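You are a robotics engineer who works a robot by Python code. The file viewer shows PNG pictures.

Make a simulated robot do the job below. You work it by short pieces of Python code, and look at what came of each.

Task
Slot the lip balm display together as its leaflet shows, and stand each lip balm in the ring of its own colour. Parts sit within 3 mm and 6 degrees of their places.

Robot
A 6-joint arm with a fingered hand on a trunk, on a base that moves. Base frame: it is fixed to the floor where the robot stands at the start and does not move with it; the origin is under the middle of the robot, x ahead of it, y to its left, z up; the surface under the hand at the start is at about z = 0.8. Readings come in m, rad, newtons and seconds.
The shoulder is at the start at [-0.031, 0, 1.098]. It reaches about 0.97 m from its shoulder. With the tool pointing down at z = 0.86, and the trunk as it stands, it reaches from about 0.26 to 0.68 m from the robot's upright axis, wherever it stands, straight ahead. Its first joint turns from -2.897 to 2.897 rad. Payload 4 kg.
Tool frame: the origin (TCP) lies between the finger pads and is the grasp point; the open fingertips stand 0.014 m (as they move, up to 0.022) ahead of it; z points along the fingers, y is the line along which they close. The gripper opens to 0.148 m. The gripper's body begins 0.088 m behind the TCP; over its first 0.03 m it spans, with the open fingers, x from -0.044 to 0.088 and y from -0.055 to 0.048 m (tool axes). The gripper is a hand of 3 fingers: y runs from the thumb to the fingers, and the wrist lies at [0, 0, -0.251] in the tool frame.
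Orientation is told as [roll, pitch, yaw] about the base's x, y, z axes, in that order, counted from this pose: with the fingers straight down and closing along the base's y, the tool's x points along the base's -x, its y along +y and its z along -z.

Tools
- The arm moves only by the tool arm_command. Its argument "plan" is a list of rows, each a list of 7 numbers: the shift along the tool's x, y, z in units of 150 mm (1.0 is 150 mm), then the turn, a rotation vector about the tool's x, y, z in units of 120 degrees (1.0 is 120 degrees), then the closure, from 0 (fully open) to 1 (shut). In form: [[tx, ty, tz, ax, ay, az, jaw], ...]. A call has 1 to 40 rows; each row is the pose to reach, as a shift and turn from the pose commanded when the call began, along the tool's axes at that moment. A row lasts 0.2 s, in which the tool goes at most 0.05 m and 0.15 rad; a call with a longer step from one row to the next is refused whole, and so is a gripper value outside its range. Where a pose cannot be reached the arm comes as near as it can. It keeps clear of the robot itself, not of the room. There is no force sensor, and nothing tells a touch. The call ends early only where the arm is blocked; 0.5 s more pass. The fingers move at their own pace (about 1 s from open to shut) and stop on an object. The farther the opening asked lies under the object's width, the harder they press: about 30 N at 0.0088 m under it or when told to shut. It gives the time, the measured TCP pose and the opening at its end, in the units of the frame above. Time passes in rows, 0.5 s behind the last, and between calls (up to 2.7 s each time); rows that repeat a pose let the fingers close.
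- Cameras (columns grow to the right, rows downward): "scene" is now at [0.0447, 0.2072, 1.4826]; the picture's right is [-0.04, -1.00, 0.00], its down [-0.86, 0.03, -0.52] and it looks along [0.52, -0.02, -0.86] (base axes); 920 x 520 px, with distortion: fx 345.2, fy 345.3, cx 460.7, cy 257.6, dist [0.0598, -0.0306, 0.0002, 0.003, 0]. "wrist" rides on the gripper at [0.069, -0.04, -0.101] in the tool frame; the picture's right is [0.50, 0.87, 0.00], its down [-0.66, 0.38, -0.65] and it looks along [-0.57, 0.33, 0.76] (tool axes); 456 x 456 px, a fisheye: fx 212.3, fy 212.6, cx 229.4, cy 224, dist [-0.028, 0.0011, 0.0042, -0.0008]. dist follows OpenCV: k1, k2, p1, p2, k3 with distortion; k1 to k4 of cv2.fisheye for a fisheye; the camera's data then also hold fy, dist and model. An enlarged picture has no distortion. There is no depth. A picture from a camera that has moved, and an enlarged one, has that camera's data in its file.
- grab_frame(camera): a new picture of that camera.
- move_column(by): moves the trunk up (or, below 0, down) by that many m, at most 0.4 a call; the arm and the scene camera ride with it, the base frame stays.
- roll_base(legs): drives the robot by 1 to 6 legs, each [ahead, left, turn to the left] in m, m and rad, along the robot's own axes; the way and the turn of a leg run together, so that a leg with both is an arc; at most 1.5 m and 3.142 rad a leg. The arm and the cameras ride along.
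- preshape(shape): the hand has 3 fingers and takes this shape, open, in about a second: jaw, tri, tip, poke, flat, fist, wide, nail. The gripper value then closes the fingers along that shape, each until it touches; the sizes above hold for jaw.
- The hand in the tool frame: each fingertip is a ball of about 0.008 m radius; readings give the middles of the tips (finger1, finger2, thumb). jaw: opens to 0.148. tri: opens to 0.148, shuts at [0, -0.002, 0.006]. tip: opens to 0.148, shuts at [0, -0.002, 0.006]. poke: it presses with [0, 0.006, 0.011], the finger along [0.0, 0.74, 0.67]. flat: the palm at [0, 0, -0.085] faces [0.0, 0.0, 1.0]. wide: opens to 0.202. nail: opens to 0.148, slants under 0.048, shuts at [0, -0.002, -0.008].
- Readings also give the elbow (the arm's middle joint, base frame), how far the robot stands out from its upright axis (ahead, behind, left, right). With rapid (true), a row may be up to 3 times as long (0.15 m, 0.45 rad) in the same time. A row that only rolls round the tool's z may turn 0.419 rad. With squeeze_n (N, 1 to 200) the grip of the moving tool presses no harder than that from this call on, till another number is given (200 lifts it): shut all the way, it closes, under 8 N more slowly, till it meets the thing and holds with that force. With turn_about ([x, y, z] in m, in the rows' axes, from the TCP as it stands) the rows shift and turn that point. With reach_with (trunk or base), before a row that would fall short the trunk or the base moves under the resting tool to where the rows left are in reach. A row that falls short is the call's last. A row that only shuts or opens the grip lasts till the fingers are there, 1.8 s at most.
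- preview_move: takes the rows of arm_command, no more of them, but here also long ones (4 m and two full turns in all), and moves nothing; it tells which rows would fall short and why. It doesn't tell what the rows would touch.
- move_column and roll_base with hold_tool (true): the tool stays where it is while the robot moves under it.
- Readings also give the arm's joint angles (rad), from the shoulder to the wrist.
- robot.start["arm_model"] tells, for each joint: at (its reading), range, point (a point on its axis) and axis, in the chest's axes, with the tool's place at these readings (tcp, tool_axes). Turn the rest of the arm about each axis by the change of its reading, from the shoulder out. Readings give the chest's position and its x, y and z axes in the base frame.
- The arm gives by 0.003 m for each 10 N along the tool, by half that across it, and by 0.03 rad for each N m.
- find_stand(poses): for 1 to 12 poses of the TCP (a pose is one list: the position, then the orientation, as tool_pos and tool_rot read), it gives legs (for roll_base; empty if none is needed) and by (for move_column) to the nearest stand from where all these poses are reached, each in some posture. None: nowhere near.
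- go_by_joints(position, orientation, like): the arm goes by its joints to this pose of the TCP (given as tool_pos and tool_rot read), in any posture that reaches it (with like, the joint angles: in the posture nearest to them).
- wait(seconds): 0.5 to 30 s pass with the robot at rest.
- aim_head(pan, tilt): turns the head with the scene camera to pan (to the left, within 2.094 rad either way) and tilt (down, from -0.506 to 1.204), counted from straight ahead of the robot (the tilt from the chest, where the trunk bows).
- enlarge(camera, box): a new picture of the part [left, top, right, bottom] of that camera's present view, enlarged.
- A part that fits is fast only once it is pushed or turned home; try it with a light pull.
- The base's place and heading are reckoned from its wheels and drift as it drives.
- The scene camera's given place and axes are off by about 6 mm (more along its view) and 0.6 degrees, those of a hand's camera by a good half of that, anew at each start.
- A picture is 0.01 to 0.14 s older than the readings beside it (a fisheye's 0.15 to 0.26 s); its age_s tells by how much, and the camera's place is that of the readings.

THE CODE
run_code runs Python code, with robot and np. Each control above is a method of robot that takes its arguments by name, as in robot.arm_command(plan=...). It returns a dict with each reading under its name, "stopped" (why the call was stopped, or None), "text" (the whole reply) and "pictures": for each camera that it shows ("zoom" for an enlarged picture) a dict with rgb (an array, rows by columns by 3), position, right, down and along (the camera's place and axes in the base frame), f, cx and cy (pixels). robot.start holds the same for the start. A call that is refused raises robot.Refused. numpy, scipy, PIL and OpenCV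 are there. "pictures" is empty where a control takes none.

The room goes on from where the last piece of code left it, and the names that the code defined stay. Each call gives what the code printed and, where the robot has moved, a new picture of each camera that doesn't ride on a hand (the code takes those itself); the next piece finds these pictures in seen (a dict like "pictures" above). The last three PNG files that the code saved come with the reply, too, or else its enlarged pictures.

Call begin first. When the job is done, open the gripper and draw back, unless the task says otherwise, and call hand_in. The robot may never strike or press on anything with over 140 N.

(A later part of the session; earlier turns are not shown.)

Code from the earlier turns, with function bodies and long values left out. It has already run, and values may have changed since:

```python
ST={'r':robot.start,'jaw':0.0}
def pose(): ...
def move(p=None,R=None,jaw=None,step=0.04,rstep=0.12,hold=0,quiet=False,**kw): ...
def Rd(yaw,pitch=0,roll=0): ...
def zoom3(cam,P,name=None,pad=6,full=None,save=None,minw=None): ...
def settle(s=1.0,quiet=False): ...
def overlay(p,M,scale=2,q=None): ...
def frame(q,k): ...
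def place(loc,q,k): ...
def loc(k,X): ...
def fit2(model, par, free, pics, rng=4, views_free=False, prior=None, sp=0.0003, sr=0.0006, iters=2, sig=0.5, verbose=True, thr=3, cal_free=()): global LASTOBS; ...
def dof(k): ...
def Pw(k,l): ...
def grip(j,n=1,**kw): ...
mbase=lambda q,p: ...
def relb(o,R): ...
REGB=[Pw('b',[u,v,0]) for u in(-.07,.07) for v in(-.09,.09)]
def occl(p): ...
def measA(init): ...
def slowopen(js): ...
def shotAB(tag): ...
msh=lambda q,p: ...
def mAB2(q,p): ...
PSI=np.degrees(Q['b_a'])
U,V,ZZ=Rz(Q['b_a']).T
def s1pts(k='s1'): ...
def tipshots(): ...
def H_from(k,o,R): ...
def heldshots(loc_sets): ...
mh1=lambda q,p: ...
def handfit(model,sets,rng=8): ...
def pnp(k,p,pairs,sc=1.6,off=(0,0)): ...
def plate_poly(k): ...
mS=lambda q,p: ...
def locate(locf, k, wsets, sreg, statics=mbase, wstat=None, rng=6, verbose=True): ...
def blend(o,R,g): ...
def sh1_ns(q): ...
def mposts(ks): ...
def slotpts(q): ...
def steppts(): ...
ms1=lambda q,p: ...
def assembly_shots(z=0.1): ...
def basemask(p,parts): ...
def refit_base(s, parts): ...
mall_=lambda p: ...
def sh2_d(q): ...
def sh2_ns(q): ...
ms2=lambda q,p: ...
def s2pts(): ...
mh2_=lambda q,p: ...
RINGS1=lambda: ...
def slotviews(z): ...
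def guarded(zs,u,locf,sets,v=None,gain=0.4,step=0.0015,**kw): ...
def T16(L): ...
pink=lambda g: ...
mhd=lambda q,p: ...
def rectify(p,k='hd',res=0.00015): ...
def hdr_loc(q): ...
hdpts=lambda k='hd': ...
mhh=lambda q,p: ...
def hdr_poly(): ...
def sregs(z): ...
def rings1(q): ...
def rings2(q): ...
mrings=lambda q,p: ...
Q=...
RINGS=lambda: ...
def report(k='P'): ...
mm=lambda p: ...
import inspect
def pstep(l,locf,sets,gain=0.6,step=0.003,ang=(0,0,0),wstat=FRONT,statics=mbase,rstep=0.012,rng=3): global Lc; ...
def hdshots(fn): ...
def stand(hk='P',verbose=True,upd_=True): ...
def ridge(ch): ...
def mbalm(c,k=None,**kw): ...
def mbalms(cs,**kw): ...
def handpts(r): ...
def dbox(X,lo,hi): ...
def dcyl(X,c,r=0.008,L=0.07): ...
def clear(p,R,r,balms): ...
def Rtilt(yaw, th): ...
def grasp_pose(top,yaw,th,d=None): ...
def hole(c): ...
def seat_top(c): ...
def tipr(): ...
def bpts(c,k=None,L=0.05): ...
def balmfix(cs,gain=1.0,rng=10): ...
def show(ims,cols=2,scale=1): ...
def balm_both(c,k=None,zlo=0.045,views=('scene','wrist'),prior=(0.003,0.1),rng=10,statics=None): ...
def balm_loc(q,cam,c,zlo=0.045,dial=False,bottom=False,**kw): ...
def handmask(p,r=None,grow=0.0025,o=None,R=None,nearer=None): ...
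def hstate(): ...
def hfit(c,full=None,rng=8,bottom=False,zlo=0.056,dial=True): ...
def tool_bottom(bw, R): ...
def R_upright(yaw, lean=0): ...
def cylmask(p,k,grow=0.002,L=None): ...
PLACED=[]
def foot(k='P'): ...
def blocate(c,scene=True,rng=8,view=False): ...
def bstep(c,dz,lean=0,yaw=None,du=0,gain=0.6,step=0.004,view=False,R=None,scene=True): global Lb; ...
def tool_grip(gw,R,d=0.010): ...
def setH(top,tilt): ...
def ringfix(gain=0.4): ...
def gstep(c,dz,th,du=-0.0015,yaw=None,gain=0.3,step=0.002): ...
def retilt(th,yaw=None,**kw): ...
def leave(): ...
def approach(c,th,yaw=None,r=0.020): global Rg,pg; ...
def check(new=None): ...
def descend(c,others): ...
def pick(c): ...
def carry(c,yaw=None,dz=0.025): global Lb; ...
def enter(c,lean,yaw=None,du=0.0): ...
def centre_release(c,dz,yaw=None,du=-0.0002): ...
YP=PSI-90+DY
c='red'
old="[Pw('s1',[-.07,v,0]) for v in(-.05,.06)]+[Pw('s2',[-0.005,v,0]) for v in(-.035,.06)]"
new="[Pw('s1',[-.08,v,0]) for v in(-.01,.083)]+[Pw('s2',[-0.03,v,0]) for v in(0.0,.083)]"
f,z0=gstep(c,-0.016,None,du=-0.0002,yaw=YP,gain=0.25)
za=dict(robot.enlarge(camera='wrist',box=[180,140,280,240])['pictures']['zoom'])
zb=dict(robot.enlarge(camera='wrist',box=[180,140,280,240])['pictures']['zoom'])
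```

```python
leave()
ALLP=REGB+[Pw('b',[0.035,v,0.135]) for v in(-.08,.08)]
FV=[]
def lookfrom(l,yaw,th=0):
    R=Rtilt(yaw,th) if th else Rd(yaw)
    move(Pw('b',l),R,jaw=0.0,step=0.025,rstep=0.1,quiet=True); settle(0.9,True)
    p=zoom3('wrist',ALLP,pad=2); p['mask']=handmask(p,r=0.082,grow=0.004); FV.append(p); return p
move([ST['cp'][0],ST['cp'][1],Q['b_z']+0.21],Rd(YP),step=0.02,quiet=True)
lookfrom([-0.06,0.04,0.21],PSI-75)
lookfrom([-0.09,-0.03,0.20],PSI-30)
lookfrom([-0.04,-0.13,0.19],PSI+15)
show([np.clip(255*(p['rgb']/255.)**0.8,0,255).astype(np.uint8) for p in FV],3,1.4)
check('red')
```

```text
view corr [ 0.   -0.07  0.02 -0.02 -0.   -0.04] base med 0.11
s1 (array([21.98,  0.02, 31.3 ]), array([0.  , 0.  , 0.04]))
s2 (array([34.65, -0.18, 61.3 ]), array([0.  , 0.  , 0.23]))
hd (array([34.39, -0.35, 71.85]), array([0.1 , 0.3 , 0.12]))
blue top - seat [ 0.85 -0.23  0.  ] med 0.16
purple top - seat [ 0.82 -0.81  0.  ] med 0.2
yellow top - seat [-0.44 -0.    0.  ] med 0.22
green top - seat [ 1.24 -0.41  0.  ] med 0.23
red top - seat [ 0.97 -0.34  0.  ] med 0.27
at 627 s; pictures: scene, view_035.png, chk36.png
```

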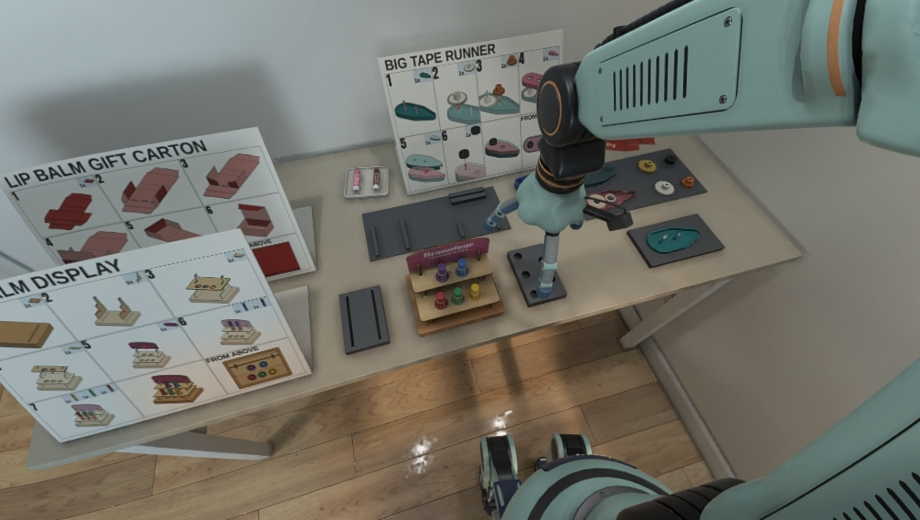

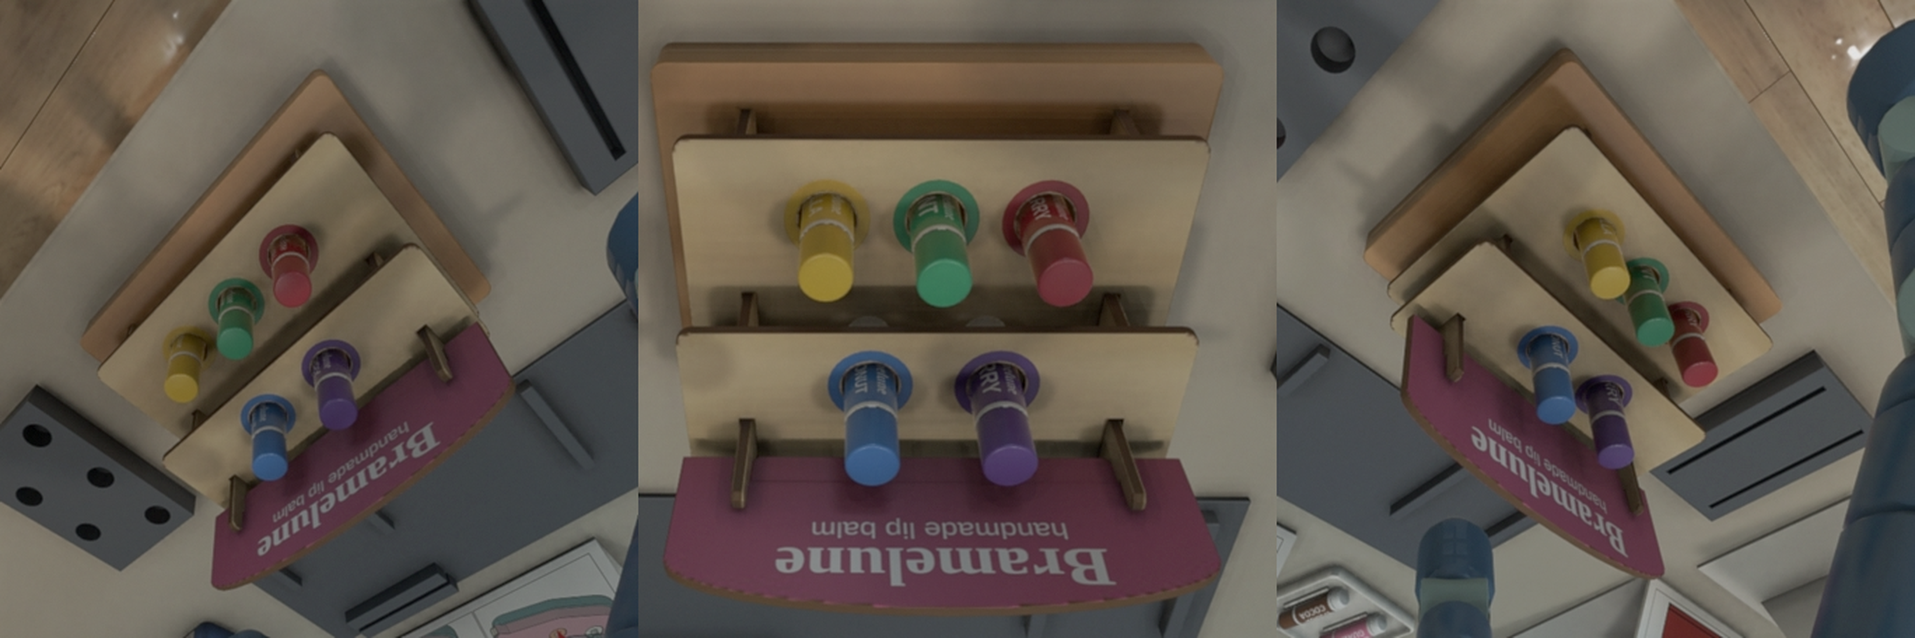

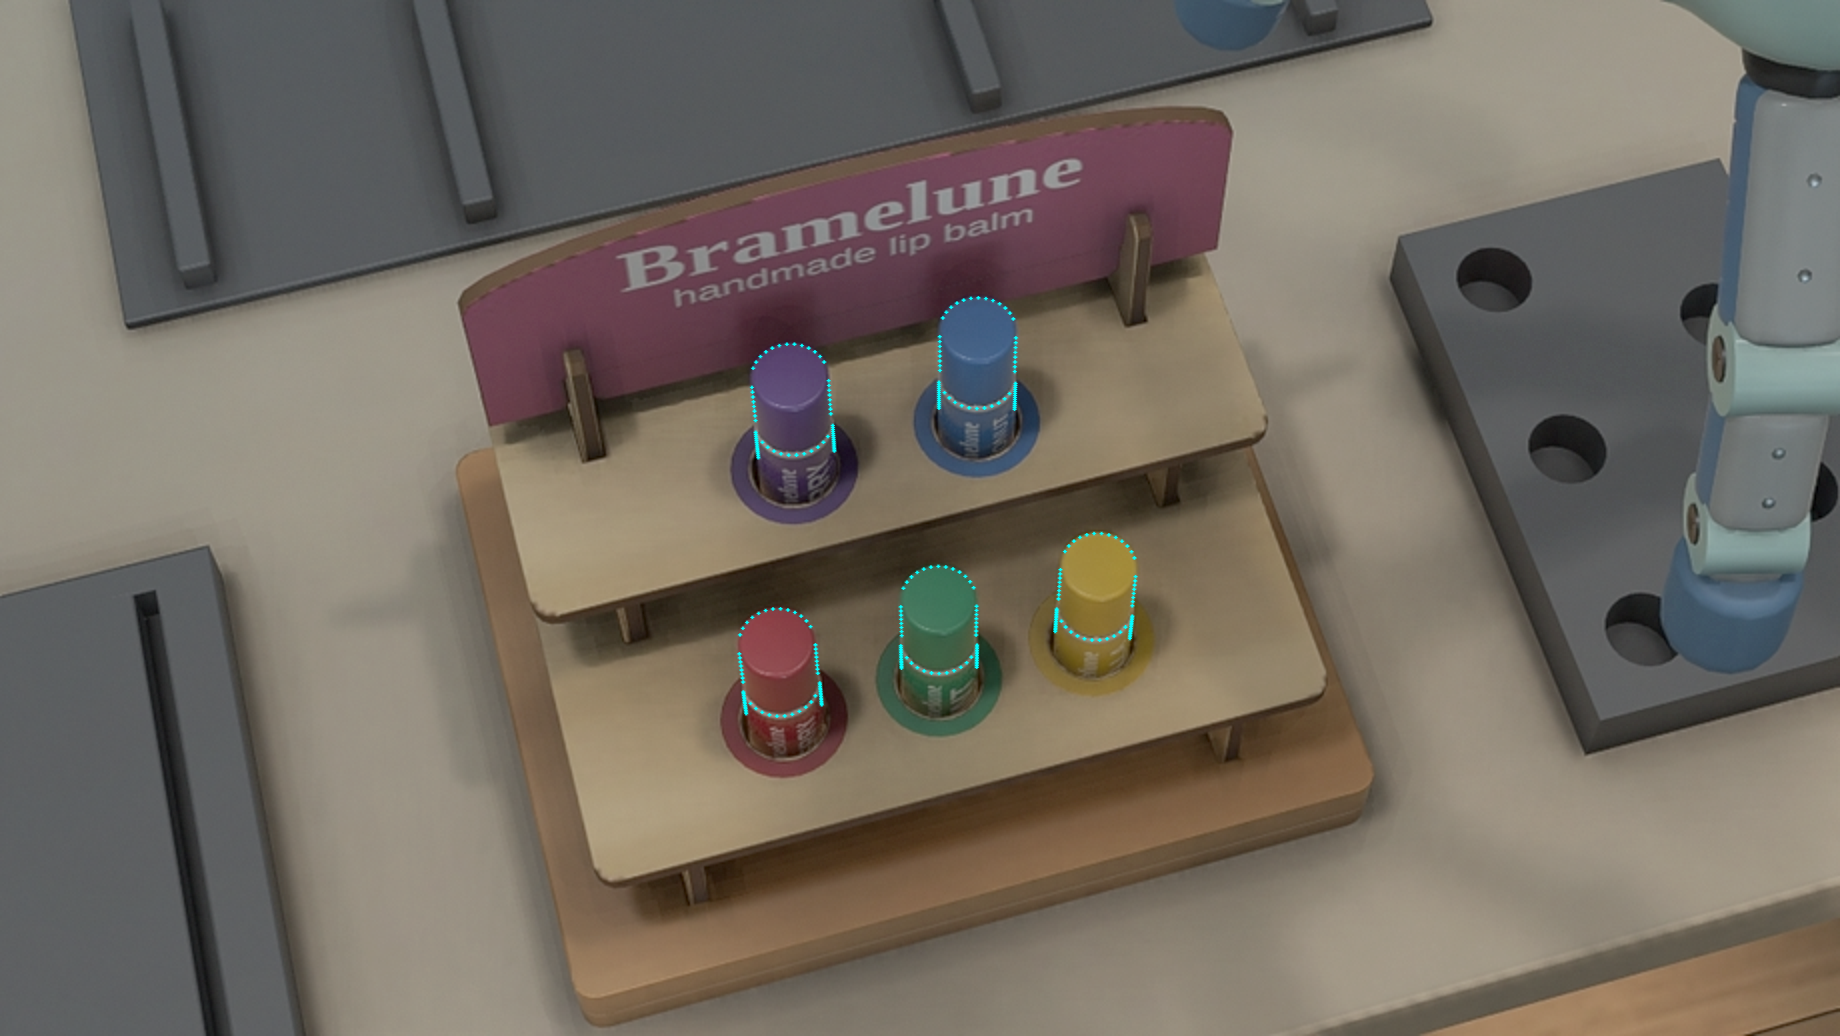

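```python
s=zoom3('scene',ALLP,pad=3); s['mask']=handmask(s,r=0.082,grow=0.004)
pics=[]
for p in FV+[s]:
    bm=np.zeros(p['rgb'].shape[:2],bool)
    for k in PLACED: bm|=cylmask(p,k,L=0.04)
    pics+=[dict(p,what='r',mask=p['mask']|bm),dict(p,what='b',mask=p['mask']|bm|basemask(p,['s1','s2'])),dict(p,what='m')]
def mall(q,p):
    if p['what']=='b': return mbase(q,p)
    if p['what']=='r': return {**mrings(q,p),**place(hdr_loc,q,'hd')}
    return mbalms(PLACED,zlo=0.032)(q,p)
fit2(mall,Q,[],[p for p in pics if p['what']!='m'],rng=6,iters=3,views_free=True,sp=0.0015,sr=0.002)
fr=dof('s1')+dof('s2')+dof('hd')+[k+'_'+d for k in PLACED for d in('x','y','z','rx','ry')]
q=fit2(mall,Q,fr,pics,rng=3,iters=2,views_free=True,sp=0.0015,sr=0.002,verbose=False); a=np.concatenate(LASTOBS[1]); print(len(a),np.median(np.abs(a)))
for k in['s1','s2','hd']: print(k,relb(*frame(q,k)))
for k in PLACED: print(k,'top-seat',np.round((loc('b',frame(q,k)[0])-loc('b',seat_top(k)))*1000,2),relb(*frame(q,k))[1])
show([overlay(FV[1],{**mall(q,pics[3]),**mall(q,pics[4]),**mall(q,pics[5])},2),overlay(FV[2],{**mall(q,pics[6]),**mall(q,pics[7]),**mall(q,pics[8])},2)],2,1)
```

```text
n 2040 med|r| 0.162 rms 0.26 per pic [(484, 0.16), (44, 0.19), (473, 0.16), (28, 0.15), (431, 0.19), (44, 0.24), (490, 0.14), (46, 0.12)]

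2973 0.15879151721719695
s1 (array([22.02,  0.11, 31.88]), array([ 0.09, -0.59,  0.08]))
s2 (array([34.54, -0.06, 61.4 ]), array([0.08, 0.16, 0.26]))
hd (array([34.54, -0.26, 71.76]), array([0.07, 0.03, 0.09]))
blue top-seat [ 0.31 -0.01  1.09] [ 0.32  1.02 -0.  ]
purple top-seat [ 0.29 -0.64  1.06] [ 0.31  0.69 -0.  ]
yellow top-seat [-1.    0.24  1.07] [ 0.01 -0.25 -0.  ]
green top-seat [ 0.67 -0.19  1.18] [ 0.14  0.09 -0.  ]
red top-seat [ 0.42 -0.11  1.06] [-0.23 -0.34 -0.  ]
at 627 s; pictures: view_037.png
```

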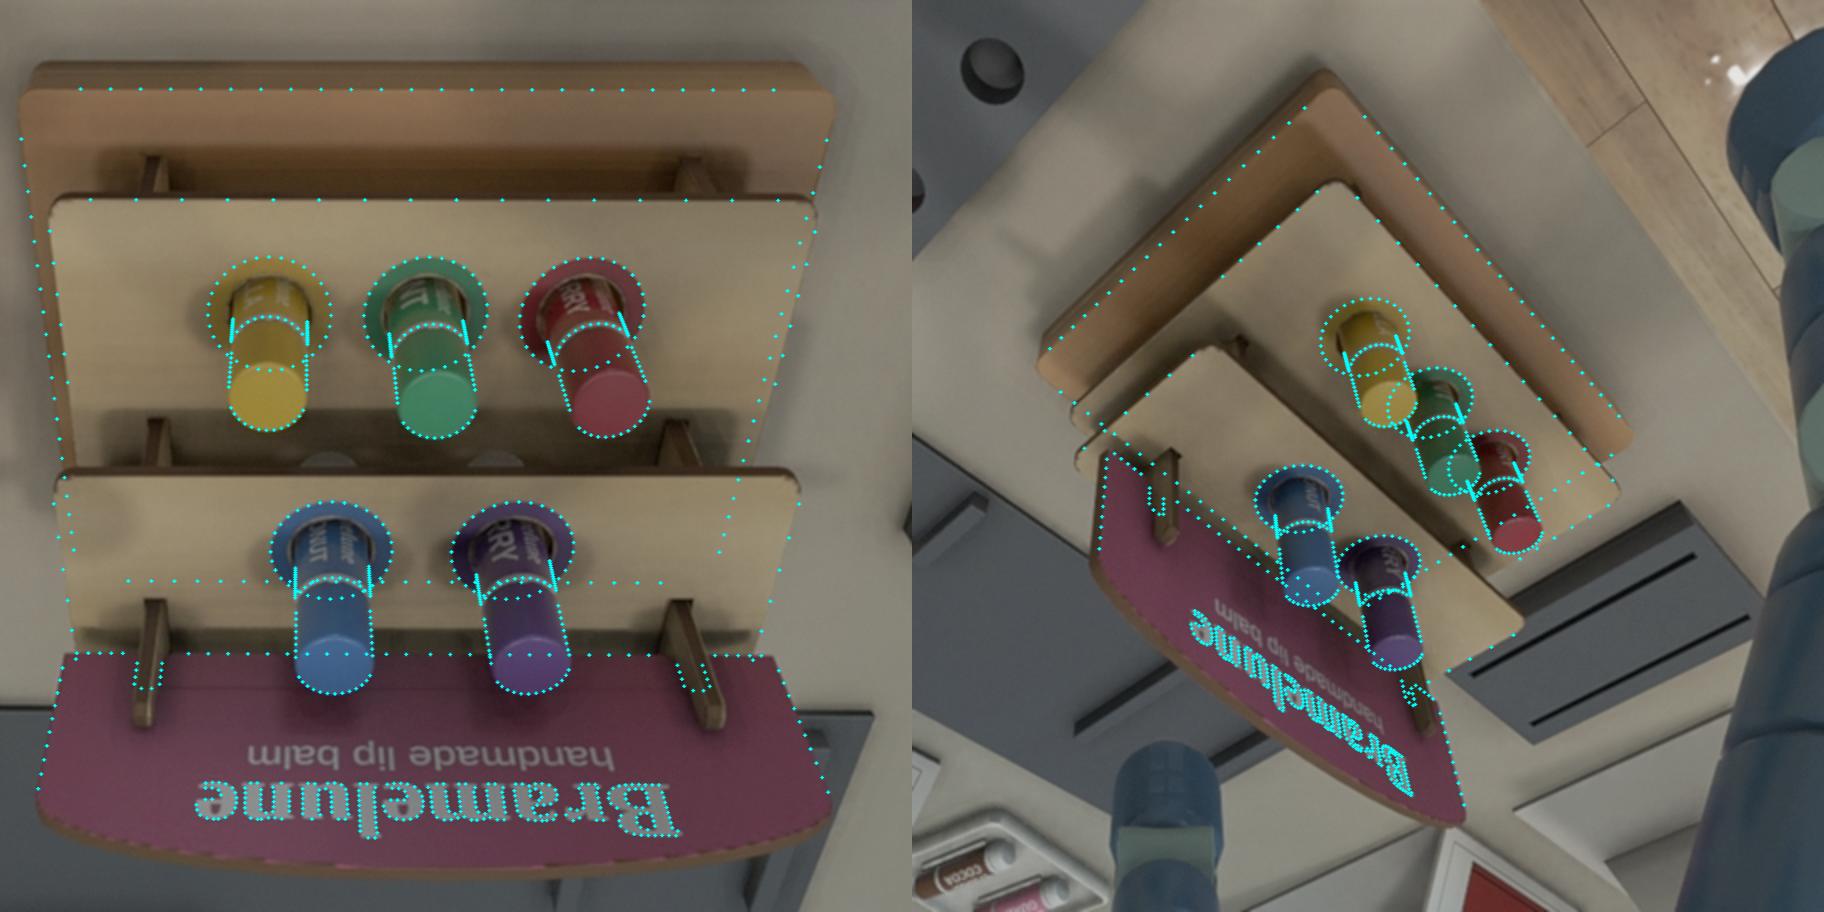

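```python
move(Pw('b',[-0.05,-0.2,0.27]),ST['cR'],jaw=0.0,step=0.025,quiet=True); settle(5.0)
check()
```

```text
settled [0.3618, 0.0007, 1.0899] [-0.11  0.17 29.16] gap 0.1479 err mm [1.65 0.8  1.38] deg [-0.18  0.09  0.12]
view corr [ 0.   -0.07  0.03 -0.02 -0.   -0.03] base med 0.09
s1 (array([21.98,  0.  , 31.3 ]), array([0.  , 0.  , 0.03]))
s2 (array([34.65, -0.19, 61.3 ]), array([0.  , 0.  , 0.23]))
hd (array([34.39, -0.36, 71.85]), array([0.1 , 0.3 , 0.13]))
blue top - seat [ 0.85 -0.22  0.  ] med 0.18
purple top - seat [ 0.83 -0.82  0.  ] med 0.2
yellow top - seat [-0.44 -0.01  0.  ] med 0.31
green top - seat [ 1.25 -0.41  0.  ] med 0.23
red top - seat [ 0.97 -0.33  0.  ] med 0.23
at 633 s; pictures: scene, chk38.png
```

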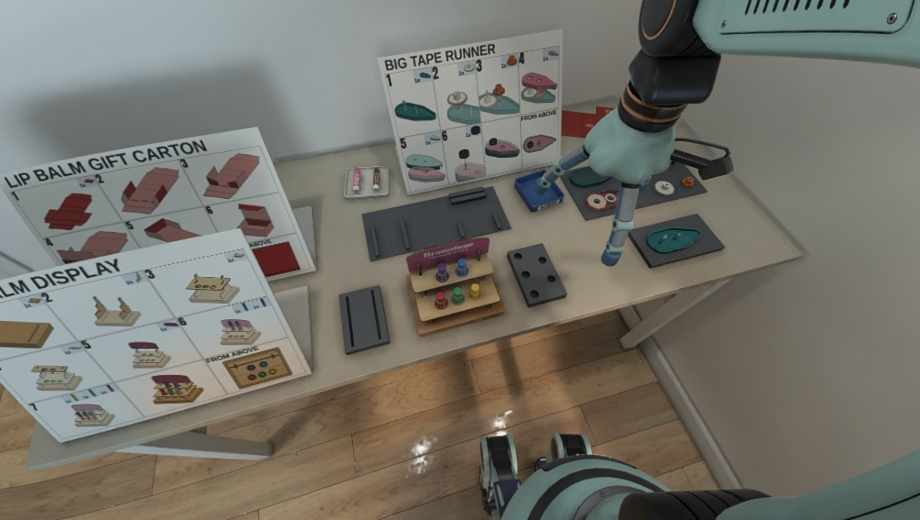

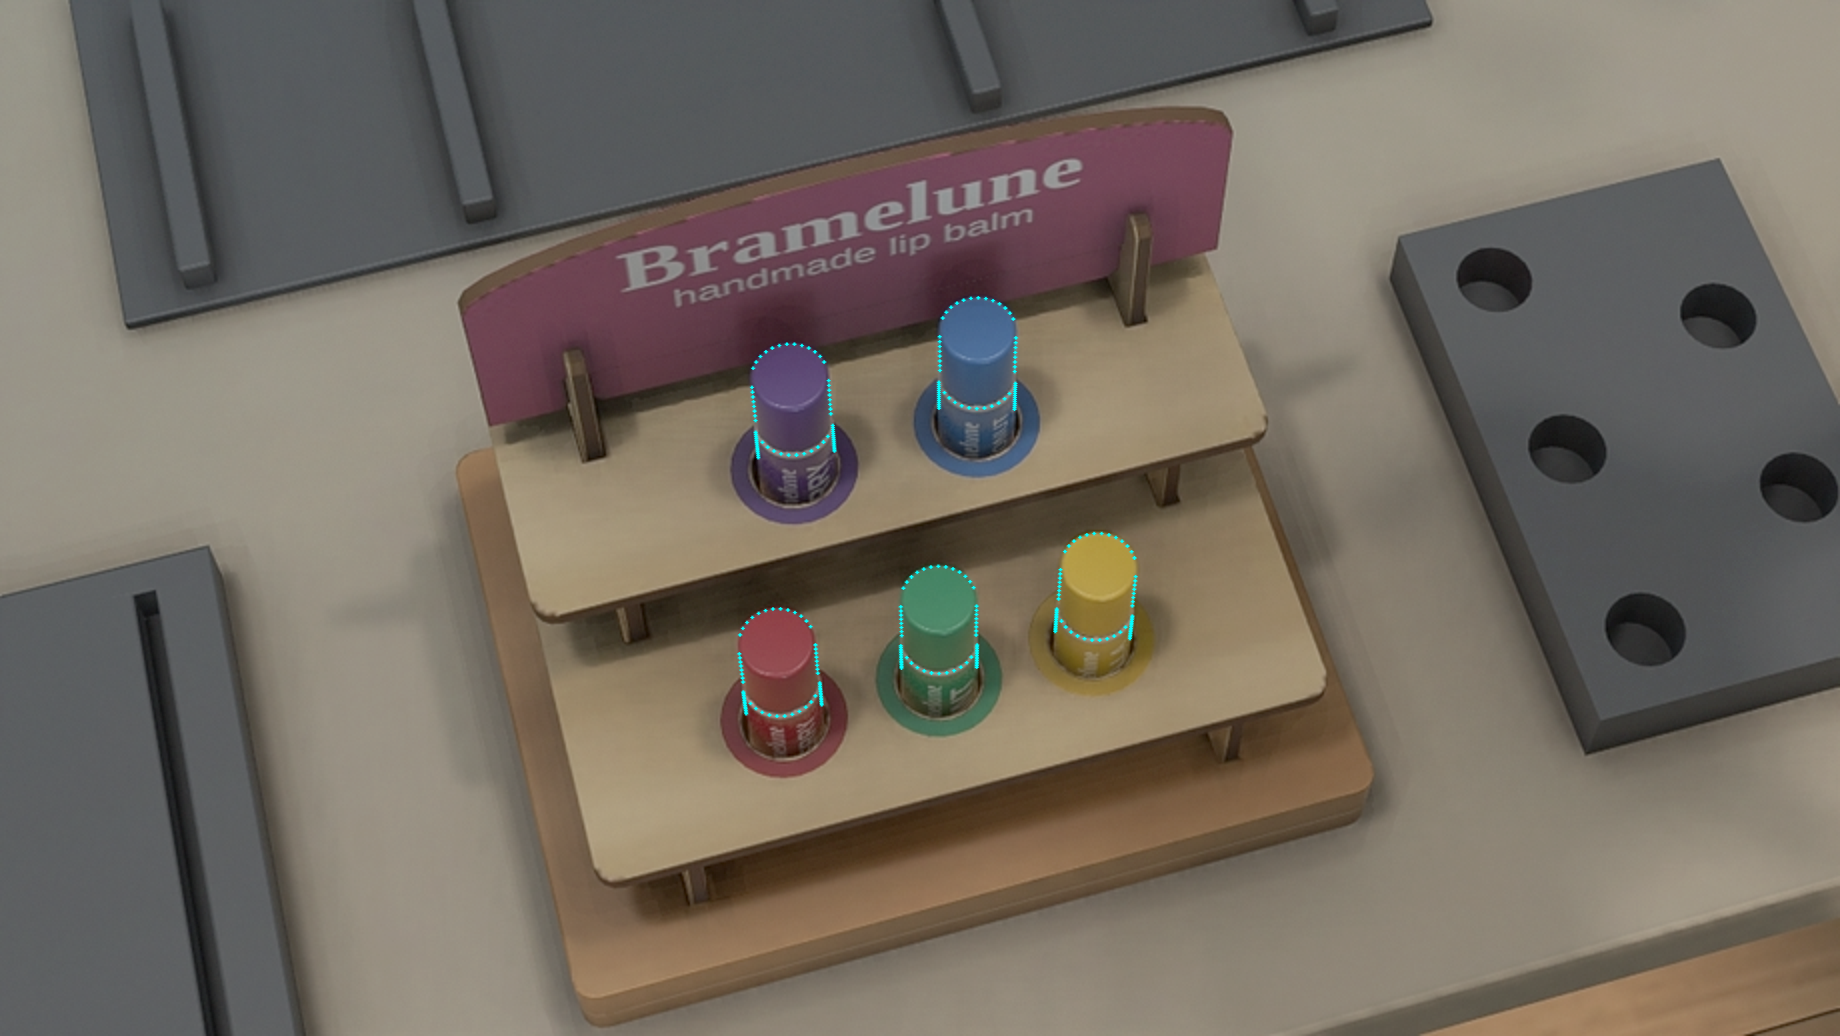

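Request:
hand_in()

```text
Handed in.
```

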